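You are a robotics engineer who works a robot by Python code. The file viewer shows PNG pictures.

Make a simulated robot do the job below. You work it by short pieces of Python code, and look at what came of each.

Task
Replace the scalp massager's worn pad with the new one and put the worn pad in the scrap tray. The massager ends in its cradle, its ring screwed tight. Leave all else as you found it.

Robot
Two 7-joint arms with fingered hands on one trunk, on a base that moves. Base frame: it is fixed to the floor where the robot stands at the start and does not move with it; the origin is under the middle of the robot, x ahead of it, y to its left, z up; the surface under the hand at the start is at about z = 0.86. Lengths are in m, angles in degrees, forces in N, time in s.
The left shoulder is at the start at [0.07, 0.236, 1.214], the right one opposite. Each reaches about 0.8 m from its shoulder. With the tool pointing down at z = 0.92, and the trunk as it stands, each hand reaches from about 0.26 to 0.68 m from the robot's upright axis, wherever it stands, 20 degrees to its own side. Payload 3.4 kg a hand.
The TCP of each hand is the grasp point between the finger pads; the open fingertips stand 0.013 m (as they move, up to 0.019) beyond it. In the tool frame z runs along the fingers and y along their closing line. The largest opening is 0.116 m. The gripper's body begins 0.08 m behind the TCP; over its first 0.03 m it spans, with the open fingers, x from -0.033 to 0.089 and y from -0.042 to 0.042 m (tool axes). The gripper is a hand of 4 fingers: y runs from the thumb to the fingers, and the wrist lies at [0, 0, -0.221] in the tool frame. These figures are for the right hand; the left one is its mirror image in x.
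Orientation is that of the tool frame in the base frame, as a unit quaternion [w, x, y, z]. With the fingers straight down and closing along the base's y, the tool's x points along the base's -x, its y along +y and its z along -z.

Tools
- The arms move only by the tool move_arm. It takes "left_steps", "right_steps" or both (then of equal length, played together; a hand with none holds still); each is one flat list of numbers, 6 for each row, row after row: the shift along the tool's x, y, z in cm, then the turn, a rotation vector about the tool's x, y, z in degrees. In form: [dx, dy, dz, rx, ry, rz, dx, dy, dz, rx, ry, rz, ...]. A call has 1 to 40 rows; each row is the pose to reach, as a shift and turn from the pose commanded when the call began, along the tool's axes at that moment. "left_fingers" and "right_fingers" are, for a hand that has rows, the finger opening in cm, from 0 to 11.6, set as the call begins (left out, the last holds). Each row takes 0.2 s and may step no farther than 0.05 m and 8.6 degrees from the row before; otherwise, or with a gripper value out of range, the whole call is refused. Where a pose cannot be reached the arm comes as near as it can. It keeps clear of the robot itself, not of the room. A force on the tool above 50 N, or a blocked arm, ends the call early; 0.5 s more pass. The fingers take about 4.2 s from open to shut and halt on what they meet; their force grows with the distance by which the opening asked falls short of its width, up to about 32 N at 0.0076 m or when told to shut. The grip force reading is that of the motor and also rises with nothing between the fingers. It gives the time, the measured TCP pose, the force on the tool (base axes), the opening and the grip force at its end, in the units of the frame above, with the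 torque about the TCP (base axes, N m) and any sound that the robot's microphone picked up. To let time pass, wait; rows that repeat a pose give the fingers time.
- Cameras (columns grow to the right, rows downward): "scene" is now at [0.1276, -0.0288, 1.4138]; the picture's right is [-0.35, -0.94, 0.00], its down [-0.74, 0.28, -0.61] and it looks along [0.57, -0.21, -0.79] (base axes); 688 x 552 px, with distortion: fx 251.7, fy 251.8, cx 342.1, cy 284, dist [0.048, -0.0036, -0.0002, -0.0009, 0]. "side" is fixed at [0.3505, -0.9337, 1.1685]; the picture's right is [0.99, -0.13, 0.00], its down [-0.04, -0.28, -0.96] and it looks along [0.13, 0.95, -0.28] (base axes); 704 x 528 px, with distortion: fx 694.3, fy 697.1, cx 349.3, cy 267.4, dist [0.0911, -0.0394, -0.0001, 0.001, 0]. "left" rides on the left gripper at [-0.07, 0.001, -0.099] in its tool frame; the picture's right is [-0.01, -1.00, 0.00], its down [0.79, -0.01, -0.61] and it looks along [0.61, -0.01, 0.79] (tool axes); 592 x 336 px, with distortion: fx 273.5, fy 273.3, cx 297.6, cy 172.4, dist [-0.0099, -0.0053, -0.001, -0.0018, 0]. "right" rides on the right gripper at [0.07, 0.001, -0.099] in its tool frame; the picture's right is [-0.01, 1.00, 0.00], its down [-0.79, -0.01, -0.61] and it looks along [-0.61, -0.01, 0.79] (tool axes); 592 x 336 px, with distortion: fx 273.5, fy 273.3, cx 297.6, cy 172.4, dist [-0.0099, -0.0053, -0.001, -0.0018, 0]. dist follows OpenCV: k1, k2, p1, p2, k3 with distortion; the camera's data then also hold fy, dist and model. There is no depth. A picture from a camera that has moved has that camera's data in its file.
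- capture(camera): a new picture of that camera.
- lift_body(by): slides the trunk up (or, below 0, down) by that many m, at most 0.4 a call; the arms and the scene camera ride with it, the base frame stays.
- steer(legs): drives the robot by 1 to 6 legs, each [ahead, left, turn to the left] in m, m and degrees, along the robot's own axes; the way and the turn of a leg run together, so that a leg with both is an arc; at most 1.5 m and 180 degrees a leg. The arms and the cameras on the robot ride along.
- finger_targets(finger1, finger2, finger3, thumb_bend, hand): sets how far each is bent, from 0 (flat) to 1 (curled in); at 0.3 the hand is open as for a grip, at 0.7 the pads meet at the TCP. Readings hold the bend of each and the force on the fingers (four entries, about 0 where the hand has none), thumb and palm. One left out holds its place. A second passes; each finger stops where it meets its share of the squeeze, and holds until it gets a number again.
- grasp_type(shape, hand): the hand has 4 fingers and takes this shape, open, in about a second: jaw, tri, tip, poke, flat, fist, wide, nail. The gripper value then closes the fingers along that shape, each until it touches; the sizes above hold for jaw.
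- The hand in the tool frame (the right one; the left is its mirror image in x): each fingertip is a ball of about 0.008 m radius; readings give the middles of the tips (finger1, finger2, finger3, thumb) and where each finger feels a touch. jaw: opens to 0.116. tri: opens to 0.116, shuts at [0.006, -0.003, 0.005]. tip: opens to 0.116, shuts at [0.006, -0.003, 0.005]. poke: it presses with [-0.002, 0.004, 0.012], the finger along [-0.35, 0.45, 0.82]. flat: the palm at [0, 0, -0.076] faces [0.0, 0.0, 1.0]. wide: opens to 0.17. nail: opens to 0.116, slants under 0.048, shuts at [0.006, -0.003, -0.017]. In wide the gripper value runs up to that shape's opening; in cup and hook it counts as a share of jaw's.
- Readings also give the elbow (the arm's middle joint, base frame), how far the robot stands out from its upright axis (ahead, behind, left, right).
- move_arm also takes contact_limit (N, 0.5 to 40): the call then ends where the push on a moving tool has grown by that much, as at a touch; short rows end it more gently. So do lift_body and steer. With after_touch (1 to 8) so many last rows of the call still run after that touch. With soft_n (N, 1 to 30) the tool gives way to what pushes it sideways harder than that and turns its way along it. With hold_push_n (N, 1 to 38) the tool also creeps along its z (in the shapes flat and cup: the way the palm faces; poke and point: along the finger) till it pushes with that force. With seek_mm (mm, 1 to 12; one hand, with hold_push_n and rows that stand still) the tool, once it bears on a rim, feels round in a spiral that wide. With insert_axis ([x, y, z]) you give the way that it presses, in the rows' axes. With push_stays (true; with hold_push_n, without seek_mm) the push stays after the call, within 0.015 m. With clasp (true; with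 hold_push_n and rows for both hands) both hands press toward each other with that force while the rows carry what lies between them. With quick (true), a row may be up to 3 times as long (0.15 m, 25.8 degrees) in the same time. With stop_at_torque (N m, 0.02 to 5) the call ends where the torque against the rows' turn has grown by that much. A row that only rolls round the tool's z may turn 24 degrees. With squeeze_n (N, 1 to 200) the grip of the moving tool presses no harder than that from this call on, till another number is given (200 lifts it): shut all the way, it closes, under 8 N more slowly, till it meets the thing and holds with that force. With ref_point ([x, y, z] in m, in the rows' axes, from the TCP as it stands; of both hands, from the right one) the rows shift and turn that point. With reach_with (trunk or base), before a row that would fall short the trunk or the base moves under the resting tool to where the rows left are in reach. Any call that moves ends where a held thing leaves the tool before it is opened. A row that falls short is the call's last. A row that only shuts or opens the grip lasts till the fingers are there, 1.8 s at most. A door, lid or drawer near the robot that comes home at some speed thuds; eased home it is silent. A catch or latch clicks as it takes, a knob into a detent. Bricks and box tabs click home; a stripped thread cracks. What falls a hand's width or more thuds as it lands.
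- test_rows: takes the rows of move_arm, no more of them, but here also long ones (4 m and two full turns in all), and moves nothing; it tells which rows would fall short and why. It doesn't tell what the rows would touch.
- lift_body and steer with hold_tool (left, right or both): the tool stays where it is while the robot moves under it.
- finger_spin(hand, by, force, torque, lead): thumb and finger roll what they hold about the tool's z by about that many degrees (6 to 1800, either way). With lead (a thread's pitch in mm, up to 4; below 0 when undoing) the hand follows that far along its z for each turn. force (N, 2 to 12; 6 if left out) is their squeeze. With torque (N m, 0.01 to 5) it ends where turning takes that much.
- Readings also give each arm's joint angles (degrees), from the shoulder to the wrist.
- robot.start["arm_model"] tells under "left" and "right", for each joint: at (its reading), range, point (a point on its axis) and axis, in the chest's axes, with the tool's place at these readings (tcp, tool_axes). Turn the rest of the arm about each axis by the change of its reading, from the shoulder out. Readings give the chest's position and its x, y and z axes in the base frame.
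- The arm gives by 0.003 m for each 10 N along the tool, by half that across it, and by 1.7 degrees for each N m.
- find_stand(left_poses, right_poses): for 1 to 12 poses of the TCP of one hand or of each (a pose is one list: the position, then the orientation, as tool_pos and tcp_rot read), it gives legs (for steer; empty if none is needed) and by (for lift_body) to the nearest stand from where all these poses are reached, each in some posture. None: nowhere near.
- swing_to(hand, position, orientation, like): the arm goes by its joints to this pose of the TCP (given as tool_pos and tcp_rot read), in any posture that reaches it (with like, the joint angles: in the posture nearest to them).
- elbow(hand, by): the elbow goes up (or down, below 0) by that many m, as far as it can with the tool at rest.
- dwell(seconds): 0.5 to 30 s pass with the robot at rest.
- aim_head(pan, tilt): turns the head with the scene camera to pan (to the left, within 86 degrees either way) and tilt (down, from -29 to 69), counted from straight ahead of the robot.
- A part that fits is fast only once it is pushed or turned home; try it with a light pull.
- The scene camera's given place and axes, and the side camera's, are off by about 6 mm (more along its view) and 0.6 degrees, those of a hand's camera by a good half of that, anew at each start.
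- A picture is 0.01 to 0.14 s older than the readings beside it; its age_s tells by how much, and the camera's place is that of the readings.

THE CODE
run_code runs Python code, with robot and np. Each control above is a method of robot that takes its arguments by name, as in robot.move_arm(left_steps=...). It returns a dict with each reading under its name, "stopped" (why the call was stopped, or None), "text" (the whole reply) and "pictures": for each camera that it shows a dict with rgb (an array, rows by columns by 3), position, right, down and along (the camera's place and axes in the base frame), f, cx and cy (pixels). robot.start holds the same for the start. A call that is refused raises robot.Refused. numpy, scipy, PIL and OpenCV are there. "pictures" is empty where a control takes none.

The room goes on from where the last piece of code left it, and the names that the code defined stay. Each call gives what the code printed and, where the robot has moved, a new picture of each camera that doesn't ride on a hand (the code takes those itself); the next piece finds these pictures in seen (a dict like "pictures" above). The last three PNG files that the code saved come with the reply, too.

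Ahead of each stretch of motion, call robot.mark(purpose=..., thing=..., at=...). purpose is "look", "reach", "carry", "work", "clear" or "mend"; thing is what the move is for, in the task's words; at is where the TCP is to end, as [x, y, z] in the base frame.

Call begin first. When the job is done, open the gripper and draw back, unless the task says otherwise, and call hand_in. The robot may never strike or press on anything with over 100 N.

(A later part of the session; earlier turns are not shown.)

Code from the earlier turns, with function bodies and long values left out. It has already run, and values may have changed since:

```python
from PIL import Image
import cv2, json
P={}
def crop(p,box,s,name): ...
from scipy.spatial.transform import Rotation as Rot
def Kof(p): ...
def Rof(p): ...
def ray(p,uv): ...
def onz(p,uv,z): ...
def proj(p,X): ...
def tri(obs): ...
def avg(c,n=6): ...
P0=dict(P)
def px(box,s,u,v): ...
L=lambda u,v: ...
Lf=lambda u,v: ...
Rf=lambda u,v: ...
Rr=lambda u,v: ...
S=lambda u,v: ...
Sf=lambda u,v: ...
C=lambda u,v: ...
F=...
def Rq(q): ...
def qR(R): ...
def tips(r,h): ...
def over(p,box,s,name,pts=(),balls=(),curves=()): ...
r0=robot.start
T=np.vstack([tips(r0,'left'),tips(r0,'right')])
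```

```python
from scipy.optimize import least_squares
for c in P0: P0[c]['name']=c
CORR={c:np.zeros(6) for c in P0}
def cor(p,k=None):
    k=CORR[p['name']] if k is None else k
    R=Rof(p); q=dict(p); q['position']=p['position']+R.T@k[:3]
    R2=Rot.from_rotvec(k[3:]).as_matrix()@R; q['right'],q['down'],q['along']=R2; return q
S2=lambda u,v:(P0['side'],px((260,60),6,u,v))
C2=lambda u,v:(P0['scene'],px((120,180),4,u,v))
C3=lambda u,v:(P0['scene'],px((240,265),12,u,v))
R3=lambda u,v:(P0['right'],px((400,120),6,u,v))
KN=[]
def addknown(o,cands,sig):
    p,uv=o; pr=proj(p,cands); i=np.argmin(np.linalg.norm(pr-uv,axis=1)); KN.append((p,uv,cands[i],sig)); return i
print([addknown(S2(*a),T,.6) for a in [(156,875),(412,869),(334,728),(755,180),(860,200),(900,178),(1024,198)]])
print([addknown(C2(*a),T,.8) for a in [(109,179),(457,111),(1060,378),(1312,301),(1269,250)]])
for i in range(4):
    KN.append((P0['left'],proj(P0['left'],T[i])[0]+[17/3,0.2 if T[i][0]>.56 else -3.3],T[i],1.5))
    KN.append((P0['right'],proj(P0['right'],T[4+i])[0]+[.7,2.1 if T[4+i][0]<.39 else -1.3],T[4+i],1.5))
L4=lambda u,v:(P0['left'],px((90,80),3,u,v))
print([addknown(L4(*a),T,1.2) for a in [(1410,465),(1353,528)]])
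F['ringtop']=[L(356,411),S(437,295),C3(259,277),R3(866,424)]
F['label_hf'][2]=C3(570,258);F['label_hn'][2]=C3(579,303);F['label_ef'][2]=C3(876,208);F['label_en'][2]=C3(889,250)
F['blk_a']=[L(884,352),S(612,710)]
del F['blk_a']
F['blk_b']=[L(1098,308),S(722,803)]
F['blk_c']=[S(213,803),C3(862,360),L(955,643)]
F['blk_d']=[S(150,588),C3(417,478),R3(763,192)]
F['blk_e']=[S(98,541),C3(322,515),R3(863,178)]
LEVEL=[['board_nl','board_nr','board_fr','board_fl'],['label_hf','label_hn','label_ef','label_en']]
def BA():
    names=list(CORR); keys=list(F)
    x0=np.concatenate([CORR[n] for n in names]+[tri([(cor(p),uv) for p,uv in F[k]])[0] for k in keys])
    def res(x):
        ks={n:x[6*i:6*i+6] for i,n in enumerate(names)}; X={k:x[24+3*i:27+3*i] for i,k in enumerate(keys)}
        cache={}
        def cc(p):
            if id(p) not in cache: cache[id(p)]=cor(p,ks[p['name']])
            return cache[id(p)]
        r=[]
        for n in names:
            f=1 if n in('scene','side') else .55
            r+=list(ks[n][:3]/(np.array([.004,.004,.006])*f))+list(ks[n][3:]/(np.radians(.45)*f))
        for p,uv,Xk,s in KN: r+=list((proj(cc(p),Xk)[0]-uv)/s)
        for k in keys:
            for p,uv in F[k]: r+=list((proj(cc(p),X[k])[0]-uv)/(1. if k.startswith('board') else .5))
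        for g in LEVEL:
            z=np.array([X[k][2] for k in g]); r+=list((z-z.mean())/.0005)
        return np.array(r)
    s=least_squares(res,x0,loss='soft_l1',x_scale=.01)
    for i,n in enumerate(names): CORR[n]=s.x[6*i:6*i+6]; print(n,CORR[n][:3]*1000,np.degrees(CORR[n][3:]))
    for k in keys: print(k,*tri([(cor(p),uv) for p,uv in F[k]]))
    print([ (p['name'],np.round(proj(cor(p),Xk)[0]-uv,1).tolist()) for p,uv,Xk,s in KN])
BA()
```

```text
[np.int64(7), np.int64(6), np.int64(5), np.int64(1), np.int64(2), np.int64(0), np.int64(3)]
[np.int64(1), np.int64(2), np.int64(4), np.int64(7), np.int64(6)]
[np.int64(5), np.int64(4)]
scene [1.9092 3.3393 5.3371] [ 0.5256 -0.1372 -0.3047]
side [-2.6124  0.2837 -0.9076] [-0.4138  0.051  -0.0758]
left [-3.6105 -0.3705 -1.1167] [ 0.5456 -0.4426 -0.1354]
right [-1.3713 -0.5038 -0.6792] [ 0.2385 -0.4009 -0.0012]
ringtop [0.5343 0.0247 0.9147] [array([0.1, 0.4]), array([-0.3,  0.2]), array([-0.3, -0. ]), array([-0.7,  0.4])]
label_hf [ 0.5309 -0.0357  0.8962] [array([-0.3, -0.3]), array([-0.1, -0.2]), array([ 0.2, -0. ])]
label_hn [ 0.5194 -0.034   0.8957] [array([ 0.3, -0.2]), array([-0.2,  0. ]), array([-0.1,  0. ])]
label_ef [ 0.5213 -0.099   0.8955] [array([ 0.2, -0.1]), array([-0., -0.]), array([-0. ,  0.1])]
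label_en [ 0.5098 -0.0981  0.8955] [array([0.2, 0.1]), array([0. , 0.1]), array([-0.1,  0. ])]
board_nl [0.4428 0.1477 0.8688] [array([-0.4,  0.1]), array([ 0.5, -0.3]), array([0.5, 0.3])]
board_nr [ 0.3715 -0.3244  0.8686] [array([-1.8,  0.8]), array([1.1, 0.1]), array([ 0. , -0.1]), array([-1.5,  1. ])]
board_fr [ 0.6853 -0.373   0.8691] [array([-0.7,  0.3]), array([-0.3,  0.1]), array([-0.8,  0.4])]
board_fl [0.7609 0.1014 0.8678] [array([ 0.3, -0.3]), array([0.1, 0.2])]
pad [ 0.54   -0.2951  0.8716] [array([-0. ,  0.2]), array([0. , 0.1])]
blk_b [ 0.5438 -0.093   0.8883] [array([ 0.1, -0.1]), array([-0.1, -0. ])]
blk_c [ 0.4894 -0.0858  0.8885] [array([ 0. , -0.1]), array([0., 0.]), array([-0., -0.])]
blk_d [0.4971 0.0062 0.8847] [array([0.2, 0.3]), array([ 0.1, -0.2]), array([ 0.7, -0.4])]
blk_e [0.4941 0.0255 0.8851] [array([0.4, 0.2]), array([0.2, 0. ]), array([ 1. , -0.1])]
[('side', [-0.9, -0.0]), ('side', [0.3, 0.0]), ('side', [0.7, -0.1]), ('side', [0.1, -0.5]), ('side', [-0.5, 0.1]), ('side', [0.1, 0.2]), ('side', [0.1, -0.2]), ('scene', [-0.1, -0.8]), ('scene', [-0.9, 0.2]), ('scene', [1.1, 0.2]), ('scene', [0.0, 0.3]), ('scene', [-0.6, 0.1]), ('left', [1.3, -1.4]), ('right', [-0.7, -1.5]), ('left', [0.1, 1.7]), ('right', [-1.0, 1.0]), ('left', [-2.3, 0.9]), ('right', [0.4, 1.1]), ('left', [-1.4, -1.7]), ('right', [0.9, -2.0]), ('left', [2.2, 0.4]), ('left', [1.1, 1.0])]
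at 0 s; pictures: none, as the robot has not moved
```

```python
def circ(c,r,z=None,n=61):
    z=c[2] if z is None else z
    return np.array([[c[0]+r*np.cos(t),c[1]+r*np.sin(t),z] for t in np.linspace(0,2*np.pi,n)])
RC=np.array([.5343,.0247,.9147]); PN=np.array([.54,-.2951,.8716])
cs=[circ(RC,.0275),circ(RC,.0275,.8985),circ(RC,.018),circ(RC,.016,.934)]
a=over(cor(P0['side']),(355,225,430,300),10,None,curves=cs)
b=over(cor(P0['left']),(305,30,380,105),10,None,curves=cs)
Image.fromarray(np.hstack([a,b])).save('a.png')
cs=[circ(PN,.0218),circ(PN,.0165,.877),circ(PN,.015,.893)]
a=over(cor(P0['side']),(420,320,490,390),8,None,curves=cs)
b=over(cor(P0['right']),(245,140,315,210),8,None,curves=cs)
c=over(cor(P0['left']),(540,25,592,95),8,None,curves=cs)
Image.fromarray(np.hstack([a,b,c])).save('b.png')
t2=lambda *o:tri([(cor(p),uv) for p,uv in o])
print('tray',t2(Rf(460,785),C(1048,394),Sf(311,391)))
print('tray',t2(Rf(440,925),C(1010,265),Sf(399,394)))
print('tray',t2(Rf(226,720),C(1258,378),Sf(283,451)))
print('tray',t2(Rf(238,878),C(1207,254),Sf(388,458)))
print('rail',t2(Rf(476,949),Sf(395,362),C(975,252)))
print('rail',t2(Rf(472,1102),Sf(522,364)))
print('handle end',onz(cor(P0['left']),L(1225,520)[1],.889))
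print('handle sides',onz(cor(P0['left']),L(740,315)[1],.885),onz(cor(P0['left']),L(660,520)[1],.89))
```

```text
tray (array([ 0.3898, -0.3374,  0.8762]), [array([-0.7, -0.2]), array([-0.2,  0.1]), array([ 0.2, -0.2])])
tray (array([ 0.4677, -0.3605,  0.8786]), [array([-0.7,  2.3]), array([-0.2,  0.5]), array([-1.6,  0.5])])
tray (array([ 0.3603, -0.4401,  0.8766]), [array([-1.4, -0.5]), array([-0.3,  0.3]), array([ 0.9, -0.4])])
tray (array([ 0.438 , -0.4643,  0.8777]), [array([-0.7,  1.6]), array([-0.3,  0.2]), array([-1.8,  0.7])])
rail (array([ 0.4694, -0.336 ,  0.8996]), [array([0. , 0.9]), array([-0.6,  0.3]), array([0. , 0.1])])
rail (array([ 0.5869, -0.3549,  0.8995]), [array([0. , 0.3]), array([-0.3,  0.3])])
handle end [ 0.5112 -0.1243  0.889 ]
handle sides [ 0.5409 -0.0387  0.885 ] [ 0.5103 -0.031   0.89  ]
at 0 s; pictures: a.png, b.png
```

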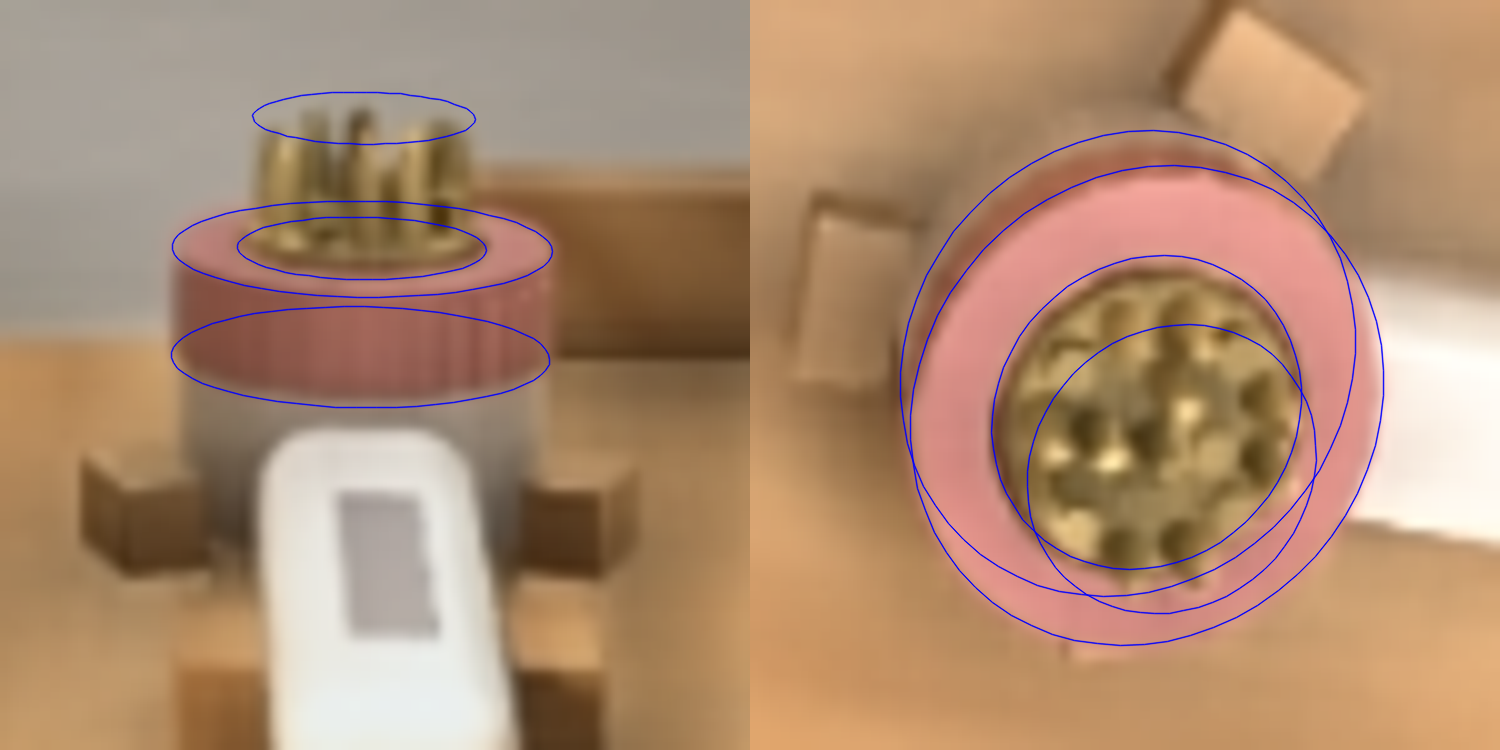

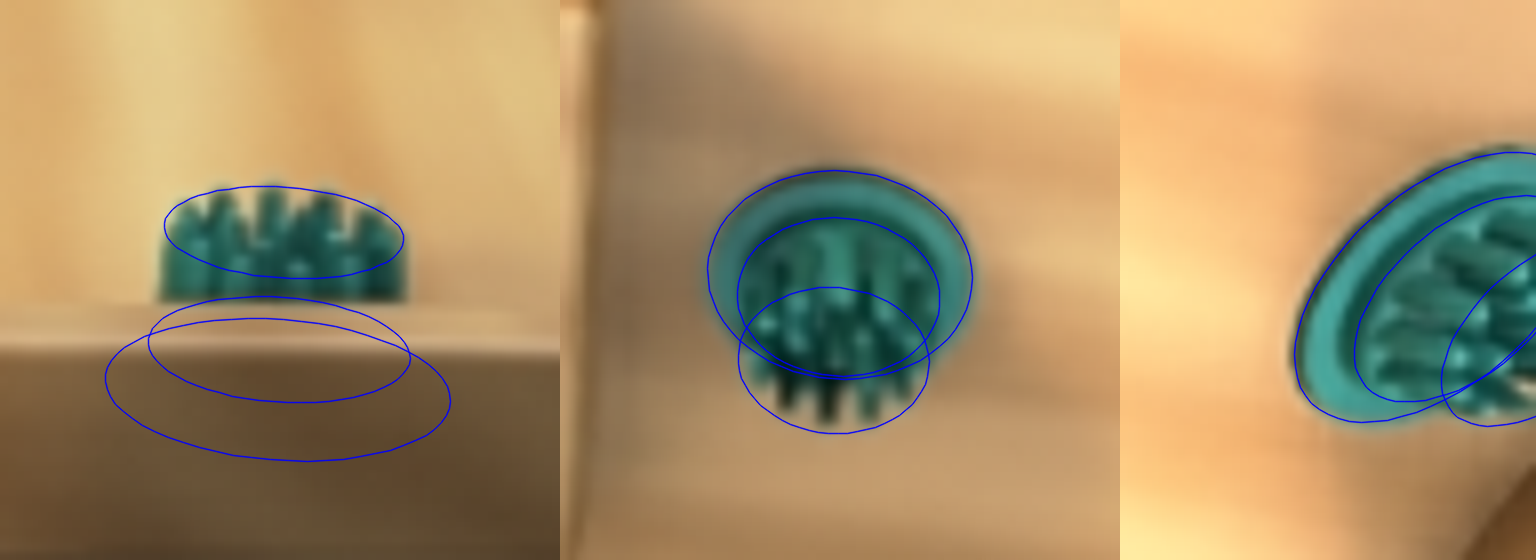

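```python
from scipy.interpolate import CubicSpline, PchipInterpolator
D0=np.diag([-1.,1,-1])
def Ryaw(a): return Rot.from_euler('z',a,degrees=True).as_matrix()@D0
def yawof(R): M=R@D0.T; return np.degrees(np.arctan2(M[1,0]-M[0,1],M[0,0]+M[1,1]))
last=robot.start
def pose(h): return np.array(last[h+'_tool_pos'],float),Rq(last[h+'_tcp_rot'])
def torows(h,poses):
    p0,R0=pose(h); out=[]; prev=np.zeros(3)
    for p,R in poses:
        rv=np.degrees(Rot.from_matrix(R0.T@R).as_rotvec()); n=np.linalg.norm(rv)
        if n>1e-6:
            alt=rv*(n-360)/n
            if np.linalg.norm(alt-prev)<np.linalg.norm(rv-prev): rv=alt
        prev=rv; out+=list(R0.T@(np.array(p)-p0)*100)+list(rv)
    return [round(float(x),4) for x in out]
def path(h,wps,yaw=None,step=.03,astep=7.5,n=None,R1=None):
    p0,R0=pose(h); W=np.array([p0]+[np.array(w,float) for w in wps])
    s=np.r_[0,np.cumsum(np.linalg.norm(np.diff(W,axis=0),axis=1)+1e-6)]
    f=PchipInterpolator(s/s[-1],W); dense=f(np.linspace(0,1,400)); sl=np.r_[0,np.cumsum(np.linalg.norm(np.diff(dense,axis=0),axis=1)+1e-12)]
    if R1 is None: R1=R0 if yaw is None else Ryaw(yaw)
    rv=Rot.from_matrix(R1@R0.T).as_rotvec()
    if n is None: n=int(max(2,np.ceil(1.3*sl[-1]/step),np.ceil(1.3*np.degrees(np.linalg.norm(rv))/astep)))
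    t=np.linspace(0,1,201); v=np.minimum(1,np.minimum(t,1-t)/.22+.05); u=np.r_[0,np.cumsum((v[1:]+v[:-1])/2)]; u/=u[-1]
    us=np.interp(np.arange(1,n+1)/n,t,u)
    return [(np.array([np.interp(x*sl[-1],sl,dense[:,k]) for k in range(3)]),Rot.from_rotvec(rv*x).as_matrix()@R0) for x in us]
def show(r,h):
    R=Rq(r[h+'_tcp_rot'])
    print('t',r['time'],'stopped',r['stopped'],'pos',r[h+'_tool_pos'],'yaw %.1f'%yawof(R),'z-axis',R[:,2])
    print('  F',r[h+'_contact_force'],'M',r[h+'_moment'],'w',r[h+'_width'],'grip',r[h+'_grip_force'],'ff',r[h+'_finger forces'])
    print('  tips',r[h+'_fingertips'],'J',r[h+'_joint angles'])
    for l in r['text'].split('\n'):
        k=l.split(':')[0]
        if k not in robot.start: print('  >>',l)
def go(h,poses=None,rows=None,fingers=None,**kw):
    global last
    a={h+'_steps':rows if rows is not None else torows(h,poses)}
    if fingers is not None: a[h+'_fingers']=fingers
    last=robot.move_arm(**a,**kw); show(last,h); return last
def cam(c,n=4):
    p=avg(c,n); p['name']=c; return p
pp=path('left',[[RC[0],RC[1],.965]],yaw=-105)
print(len(pp)); print(robot.test_rows(left_steps=torows('left',pp))['text'])
print(robot.test_rows(left_steps=torows('left',pp+[([RC[0],RC[1],.916],Ryaw(y)) for y in (-115,-60,0,60)]))['text'])
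```

```text
19
every row is in reach
left fingertips at the last pose, as now bent (base frame): [[0.592, -0.011, 0.961], [0.601, 0.026, 0.961], [0.474, 0.06, 0.961], [0.464, 0.023, 0.961]]
every row is in reach
left fingertips at the last pose, as now bent (base frame): [[0.485, 0.074, 0.912], [0.466, 0.041, 0.912], [0.58, -0.025, 0.912], [0.599, 0.008, 0.912]]
at 0 s; pictures: scene, side
```

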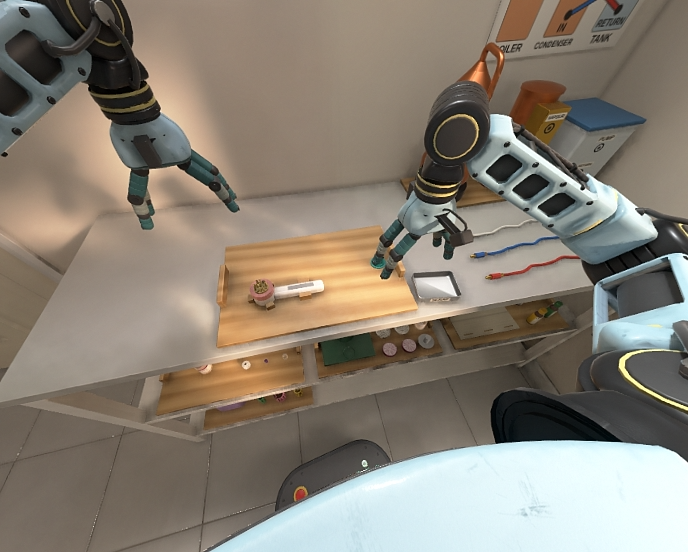

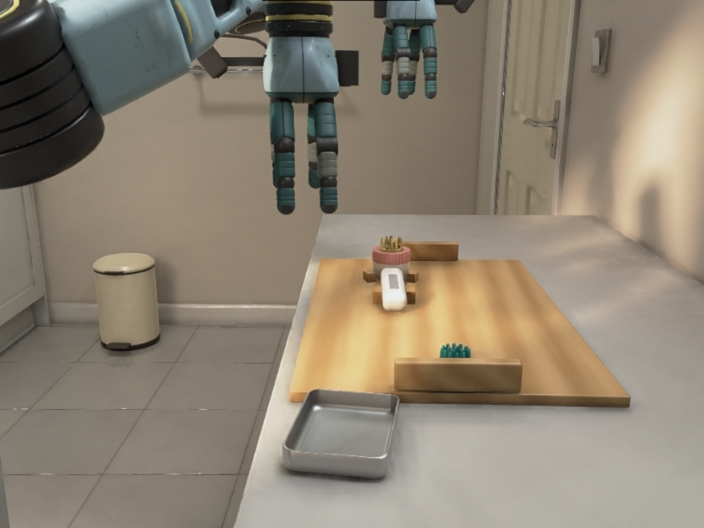

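```python
robot.mark(purpose='reach',thing="the massager's ring",at=[float(RC[0]),float(RC[1]),.918])
pp=path('left',[[RC[0]+.003,RC[1]+.005,1.0],[RC[0],RC[1],.955]],yaw=-99)
go('left',pp,fingers=6.2)
l1=cam('left'); s1=cam('side'); r1=last
cs=[circ(RC,.0275),circ(RC,.0275,.8995),circ(RC,.0172)]
over(cor(l1),(150,20,450,260),4,'a.png',curves=cs,balls=tips(last,'left'))
over(cor(s1),(340,180,450,300),8,'b.png',curves=cs,balls=tips(last,'left'))
```

```text
t 4.9 stopped None pos [0.5326, 0.0246, 0.9567] yaw -99.2 z-axis [-0.0015 -0.0013 -1.    ]
  F [0.1, 0.5, -0.8] M [0.02, -0.01, 0.02] w 0.0623 grip 0.0 ff [0.0, 0.0, 0.0, 0.0, 0.0, 0.0]
  tips [[-0.0191, 0.039, 0.0043], [0.0191, 0.0385, 0.0053], [0.0192, -0.0392, 0.0053], [-0.0194, -0.0394, 0.0053]] J [85.2, 12.4, -89.3, 69.9, -94.4, 87.9, -131.5]
  >> left joints allow a turn about the tool's z of: [40.0, -300.0]
at 5 s; pictures: scene, side, a.png, b.png
```

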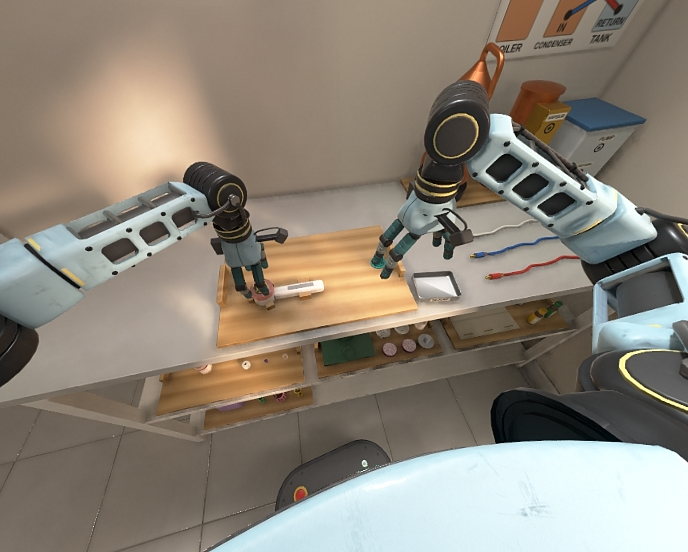

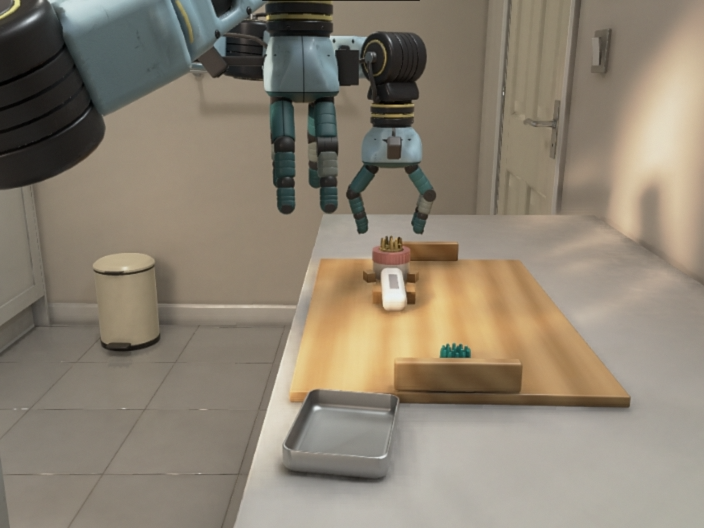

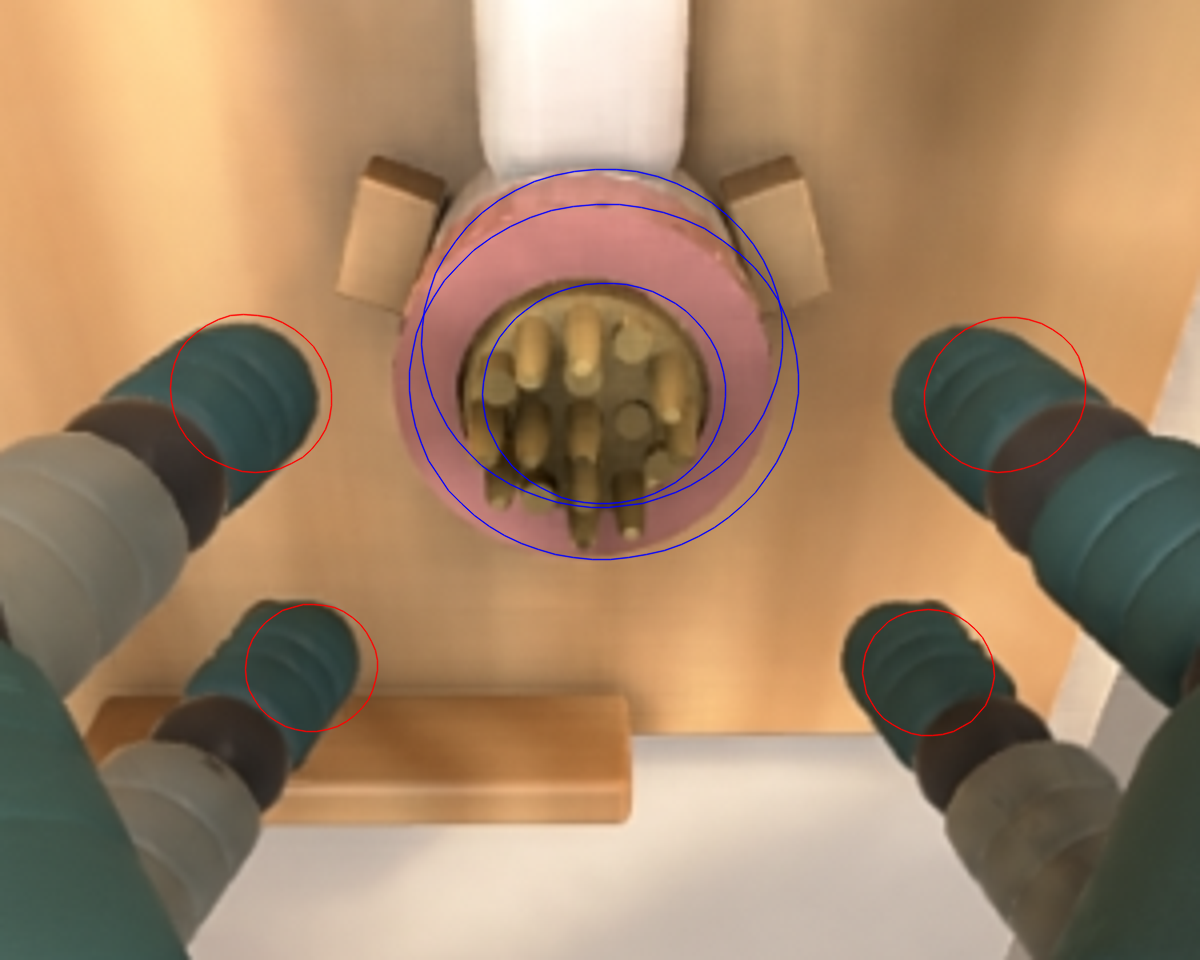

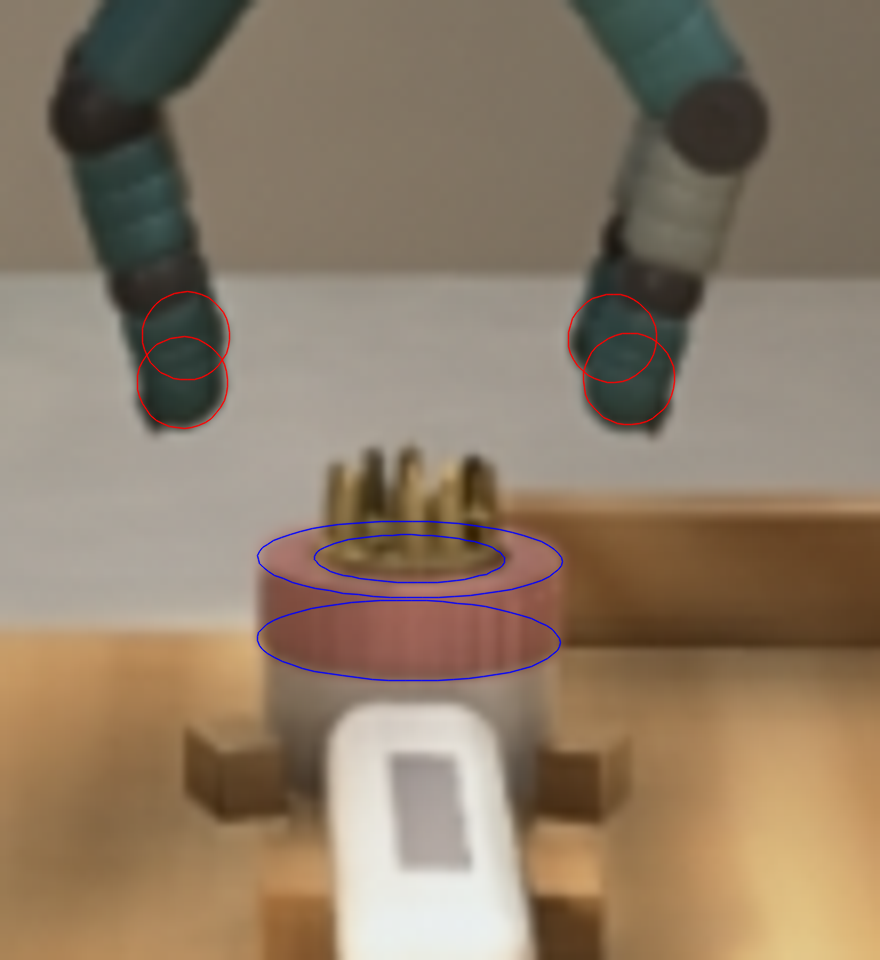

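```python
def camintool(p,r,h):
    R=Rq(r[h+'_tcp_rot']); return R.T@(p['position']-np.array(r[h+'_tool_pos'])), (Rof(p)@R)
print(camintool(P0['left'],r0,'left')); print(camintool(l1,r1,'left')); print(camintool(P0['right'],r0,'right'))
rr=robot.capture(camera='right'); print(rr['text']); 
print(camintool(rr['pictures']['right'],r1,'right'))
print(r1['text'])
```

```text
(array([-0.0712, -0.0005, -0.0992]), array([[-0.0096, -0.9999, -0.0044],
       [ 0.7944, -0.0049, -0.6074],
       [ 0.6073, -0.0093,  0.7944]]))
(array([-0.0705,  0.0016, -0.0983]), array([[-0.0114, -0.9999,  0.0015],
       [ 0.7943, -0.01  , -0.6074],
       [ 0.6074, -0.0057,  0.7944]]))
(array([ 0.0701,  0.0018, -0.098 ]), array([[-0.0081,  1.    , -0.0002],
       [-0.7942, -0.0066, -0.6076],
       [-0.6076, -0.0047,  0.7942]]))
taken
(array([ 0.07  ,  0.0017, -0.098 ]), array([[-0.0081,  1.    , -0.0011],
       [-0.7948, -0.0071, -0.6068],
       [-0.6068, -0.004 ,  0.7949]]))
time: 4.9
left_tool_pos: [0.5326, 0.0246, 0.9567]
left_tcp_rot: [0.0, 0.761, 0.648, -0.001]
left_contact_force: [0.1, 0.5, -0.8]
left_moment: [0.02, -0.01, 0.02]
left_width: 0.0623
left_grip_force: 0.0
left_shape: jaw
left_bend: [0.49, 0.49, 0.49, 0.48]
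left_finger forces: [0.0, 0.0, 0.0, 0.0, 0.0, 0.0]
left_fingertips: [[-0.0191, 0.039, 0.0043], [0.0191, 0.0385, 0.0053], [0.0192, -0.0392, 0.0053], [-0.0194, -0.0394, 0.0053]]
left_joint angles: [85.2, 12.4, -89.3, 69.9, -94.4, 87.9, -131.5]
left_elbow: [0.3422, 0.2659, 1.1928]
right_tool_pos: [0.3889, -0.2723, 1.0587]
right_tcp_rot: [-0.001, 0.0, 1.0, 0.0]
right_contact_force: [-1.3, 0.2, -0.3]
right_moment: [0.05, 0.0, -0.01]
right_width: 0.116
right_grip_force: 0.0
right_shape: jaw
right_bend: [0.3, 0.3, 0.3, 0.3]
right_finger forces: [0.0, 0.1, 0.0, 0.0, 0.0, 0.0]
right_fingertips: [[0.0193, 0.0655, 0.005], [-0.0192, 0.0651, 0.005], [-0.019, -0.0658, 0.0051], [0.0192, -0.0658, 0.005]]
right_joint angles: [54.8, 63.2, -37.2, 123.4, 88.1, -115.2, -37.4]
right_elbow: [0.1988, -0.4699, 1.1548]
left joints allow a turn about the tool's z of: [40.0, -300.0]
trunk travel left (down, up): [-0.721, 0.219]
robot x, y, heading: [0.0026, -0.0016, 0.0]
stands out: [0.603, 0.263, 0.329, 0.549]
chest position: [0.0037, -0.0004, 1.2148]
chest axes: [[1.0, 0.0, -0.0029], [0.0, 1.0, 0.001], [0.0029, -0.001, 1.0]]
head pan, tilt: [-20.5, 52.3]
at 5 s; pictures: none, as the robot has not moved
```

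```python
NOM={'left':(np.array([-.0702,.001,-.0987]),np.array([[-.0105,-1,-.001],[.7944,-.0075,-.6074],[.6074,-.007,.7944]])),
     'right':(np.array([.0702,.001,-.0987]),np.array([[-.0085,1,-.001],[-.7944,-.0075,-.6074],[-.6074,-.0055,.7944]]))}
def tie(p,r):
    h=p['name']; t,M=NOM[h]; u,s,vt=np.linalg.svd(M); M=u@vt
    if 'raw' not in p: p['raw']=(p['position'].copy(),Rof(p))
    R=Rq(r[h+'_tcp_rot']); p['position']=np.array(r[h+'_tool_pos'])+R@t
    p['right'],p['down'],p['along']=M@R.T; return p
tie(P0['left'],r0);tie(P0['right'],r0);tie(l1,r1)
L1=lambda u,v:(l1,px((150,20),4,u,v)); S1=lambda u,v:(s1,px((340,180),8,u,v))
T1=tips(r1,'left')
print([addknown(L1(*a),T1,1.0) for a in [(237,402),(973,403),(292,665),(908,665)]])
print([addknown(S1(*a),T1,.6) for a in [(183,384),(627,384)]])
F['ringtop'].append(L1(584,391))
F['blk_d'].append(L1(806,174)); F['blk_e'].append(L1(832,290))
BA()
RC=t2(*F['ringtop'])[0]
cs=[circ(RC,.0272),circ(RC,.0272,RC[2]-.015),circ(RC,.0172)]
over(cor(l1),(150,20,450,260),4,'a.png',curves=cs,balls=T1);
```

```text
[np.int64(0), np.int64(3), np.int64(1), np.int64(2)]
[np.int64(3), np.int64(0)]
scene [2.0278 3.0704 5.2001] [ 0.5619 -0.1223 -0.3049]
side [-2.5281  0.3888 -0.9025] [-0.4242  0.0589 -0.0845]
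left [-2.3669 -0.9268 -2.42  ] [ 0.5962 -0.6204 -0.2506]
right [-0.9153 -0.7353 -0.09  ] [ 0.1928 -0.5352  0.048 ]
ringtop [0.5341 0.0245 0.9146] [array([0.3, 0.5]), array([-0.3,  0.3]), array([-0.1, -0. ]), array([-1.6,  0.4]), array([0.5, 2.3])]
label_hf [ 0.5309 -0.0357  0.8962] [array([-0.4, -0.3]), array([-0.2, -0.2]), array([ 0.2, -0.1])]
label_hn [ 0.5193 -0.034   0.8957] [array([ 0.2, -0.2]), array([-0.3,  0. ]), array([-0.1, -0. ])]
label_ef [ 0.5212 -0.099   0.8955] [array([ 0., -0.]), array([-0., -0.]), array([-0.,  0.])]
label_en [ 0.5097 -0.0981  0.8955] [array([0.1, 0.2]), array([0. , 0.2]), array([-0.1, -0. ])]
board_nl [0.4426 0.1478 0.869 ] [array([-0.5,  0. ]), array([ 0.4, -0.3]), array([0.5, 0.2])]
board_nr [ 0.3715 -0.3245  0.8688] [array([-2.2,  0.9]), array([1.1, 0.1]), array([ 0. , -0.2]), array([-1.8,  1.1])]
board_fr [ 0.6853 -0.3726  0.8688] [array([-0.9,  0.4]), array([-0.4,  0.1]), array([-0.9,  0.5])]
board_fl [0.7608 0.1016 0.8678] [array([ 0.3, -0.3]), array([0.1, 0.2])]
pad [ 0.5392 -0.2946  0.8723] [array([-0. ,  0.2]), array([0. , 0.1])]
blk_b [ 0.5438 -0.0931  0.8883] [array([ 0. , -0.1]), array([-0.1, -0. ])]
blk_c [ 0.4893 -0.0858  0.8885] [array([ 0. , -0.1]), array([ 0.1, -0. ]), array([-0.1, -0. ])]
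blk_d [0.4971 0.0068 0.8847] [array([0.1, 0.2]), array([-0.1, -0.2]), array([ 0.4, -0.3]), array([ 0.2, -0.5])]
blk_e [0.4938 0.0258 0.8853] [array([0.2, 0.1]), array([0.2, 0. ]), array([ 0.7, -0. ]), array([-0.3, -0. ])]
[('side', [-1.0, -0.0]), ('side', [0.2, 0.1]), ('side', [0.7, -0.1]), ('side', [0.1, -0.4]), ('side', [-0.5, 0.2]), ('side', [0.1, 0.2]), ('side', [0.1, -0.2]), ('scene', [0.0, -0.8]), ('scene', [-0.8, 0.2]), ('scene', [1.1, 0.2]), ('scene', [0.0, 0.3]), ('scene', [-0.6, 0.1]), ('left', [2.0, -1.5]), ('right', [-0.8, -1.5]), ('left', [0.7, 1.4]), ('right', [-1.0, 1.0]), ('left', [-2.4, 0.8]), ('right', [0.4, 1.2]), ('left', [-1.5, -1.5]), ('right', [1.0, -2.0]), ('left', [1.5, 0.3]), ('left', [0.5, 0.8]), ('left', [-1.1, -1.1]), ('left', [0.3, -1.7]), ('left', [0.8, 0.7]), ('left', [-0.9, 1.1]), ('side', [-0.1, -0.2]), ('side', [0.2, -0.6])]
at 5 s; pictures: a.png
```

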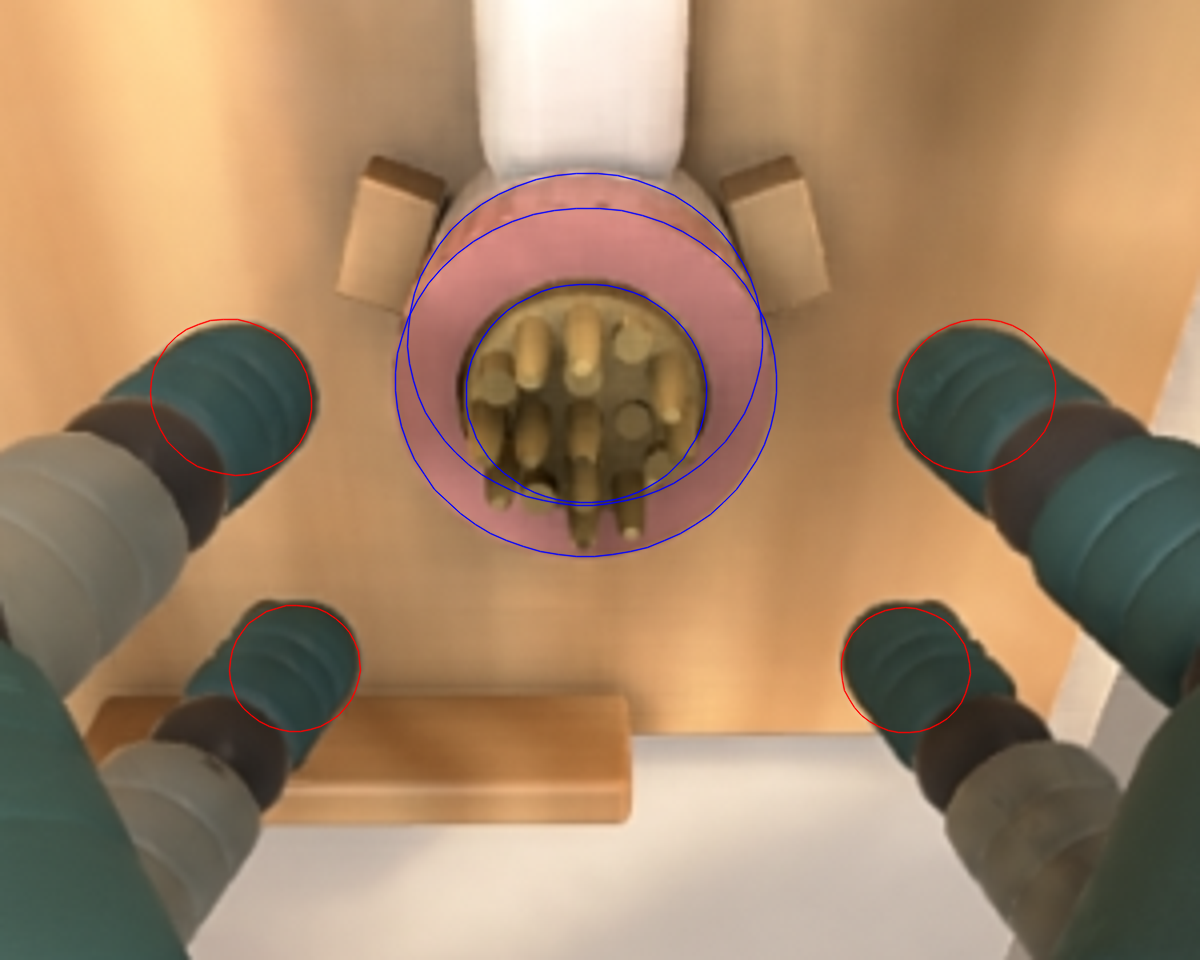

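```python
robot.mark(purpose='reach',thing="the massager's ring",at=[.5341,.0243,.9128])
pp=path('left',[[.5341,.0243,.9128]],yaw=-129,step=.015)
go('left',pp,fingers=5.4)
go('left',rows=[0]*6,fingers=0,squeeze_n=25)
l2=tie(cam('left'),last); s2=cam('side'); r2=last
over(cor(l2),(150,60,450,300),4,'a.png',curves=cs,balls=tips(last,'left'))
over(cor(s2),(340,200,450,320),8,'b.png',curves=cs,balls=tips(last,'left'));
```

```text
t 6.5 stopped None pos [0.5334, 0.0244, 0.913] yaw -128.7 z-axis [-0.0018 -0.0009 -1.    ]
  F [0.4, 0.5, -0.2] M [0.0, 0.01, 0.0] w 0.0534 grip 0.1 ff [0.0, 0.0, 0.0, 0.0, 0.0, 0.1]
  tips [[-0.0187, 0.0353, 0.0047], [0.0188, 0.0354, 0.0038], [0.0193, -0.0348, 0.0041], [-0.019, -0.034, 0.004]] J [81.7, 11.2, -92.1, 67.1, -96.0, 83.3, -162.3]
  >> left joints allow a turn about the tool's z of: [10.0, -340.0]
t 8.2 stopped None pos [0.5333, 0.0242, 0.9126] yaw -128.7 z-axis [-0.0018 -0.0009 -1.    ]
  F [-0.5, -0.1, 0.4] M [-0.02, -0.01, -0.01] w 0.0378 grip 24.7 ff [22.2, 22.6, 20.3, 0.1, 22.9, 0.1]
  tips [[-0.0182, 0.0256, 0.0044], [0.0193, 0.0266, 0.0039], [0.0185, -0.0257, 0.0047], [-0.0188, -0.0254, 0.0043]] J [81.7, 11.2, -92.1, 67.2, -96.1, 83.2, -162.2]
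  >> left_mean force: [-0.06, -0.14, 0.1]
  >> left_touch: [[-0.0162, 0.0218, 0.0037], [0.0164, 0.0229, 0.004], [0.0167, -0.0229, 0.0037], [-0.0172, -0.021, 0.0042]]
  >> right_mean force: [0.0, -0.01, 0.15]
  >> left joints allow a turn about the tool's z of: [10.0, -340.0]
at 8 s; pictures: scene, side, a.png, b.png
```

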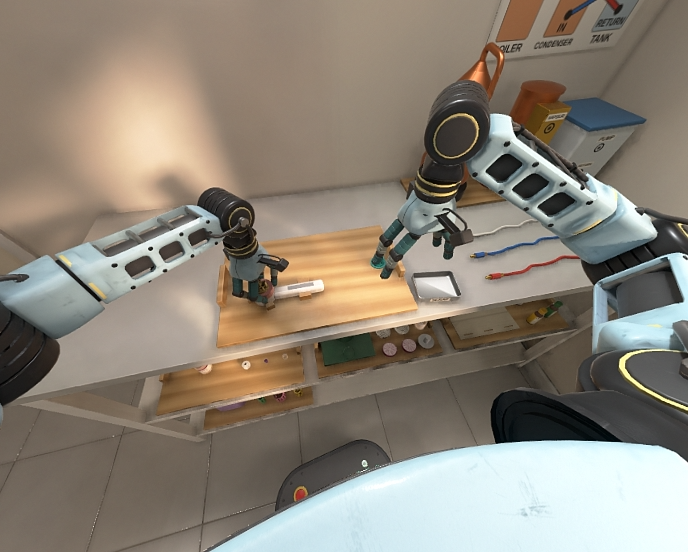

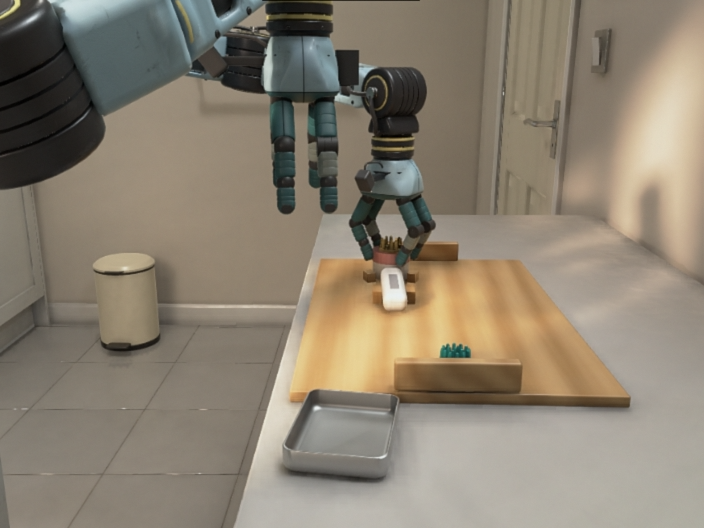

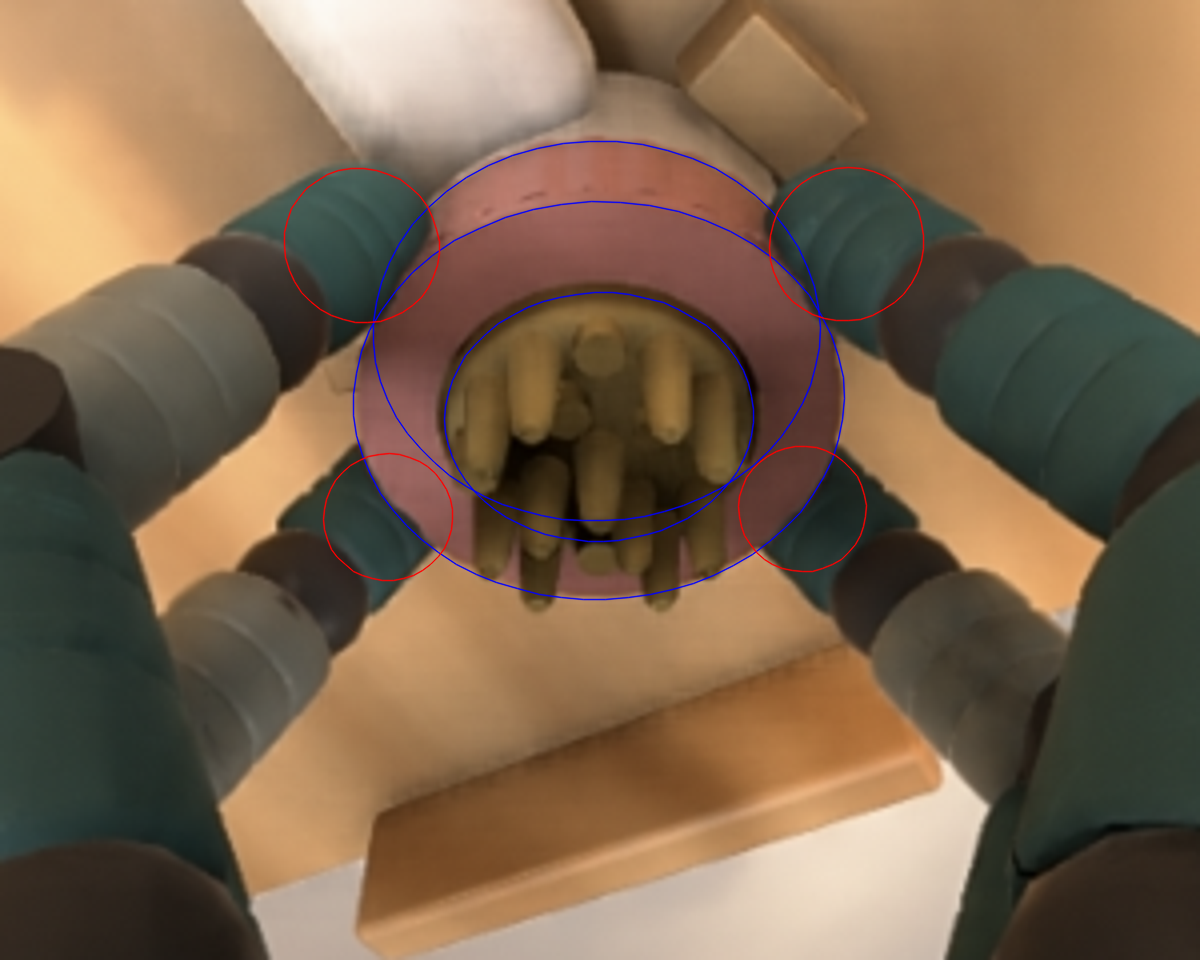

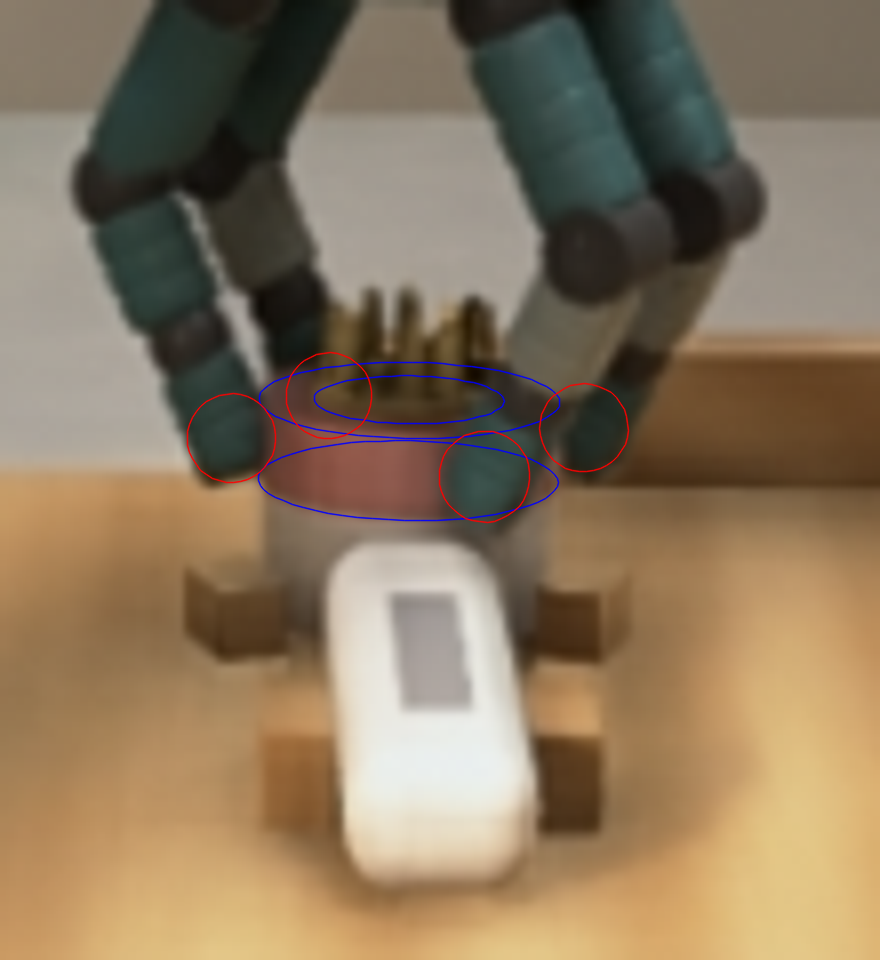

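```python
robot.mark(purpose='work',thing="the massager's ring",at=[.5334,.0243,.916])
def turn(total,step,lead=0.):
    n=int(np.ceil(abs(total)/step)); rows=[]
    for i in range(1,n+1):
        a=total*i/n; rows+=[0,0,lead*a/3600,0,0,a]
    return rows
go('left',rows=turn(-12,2.5,2.5),stop_at_torque=0.8)
def look(h='left'):
    global lp,sp
    lp=tie(cam(h),last); sp=cam('side')
    over(cor(lp),(120,0,480,300),3,'a.png')
    over(cor(sp),(340,200,450,320),8,'b.png',curves=cs);
look()
```

```text
t 9.7 stopped None pos [0.533, 0.0241, 0.9126] yaw -117.3 z-axis [-0.0034 -0.0021 -1.    ]
  F [-1.6, 0.5, -1.2] M [-0.03, 0.0, -0.29] w 0.0378 grip 25.1 ff [24.0, 23.3, 23.8, 0.0, 25.3, 0.1]
  tips [[-0.0182, 0.0256, 0.0044], [0.0193, 0.0266, 0.0039], [0.0185, -0.0257, 0.0047], [-0.0188, -0.0254, 0.0043]] J [81.5, 11.0, -91.9, 66.8, -96.3, 83.4, -151.1]
  >> left_touch: [[-0.016, 0.0214, 0.0046], [0.0152, 0.0235, 0.0039], [0.0167, -0.0218, 0.0038], [-0.0172, -0.0208, 0.0038]]
  >> left joints allow a turn about the tool's z of: [20.0, -340.0]
at 10 s; pictures: scene, side, a.png, b.png
```

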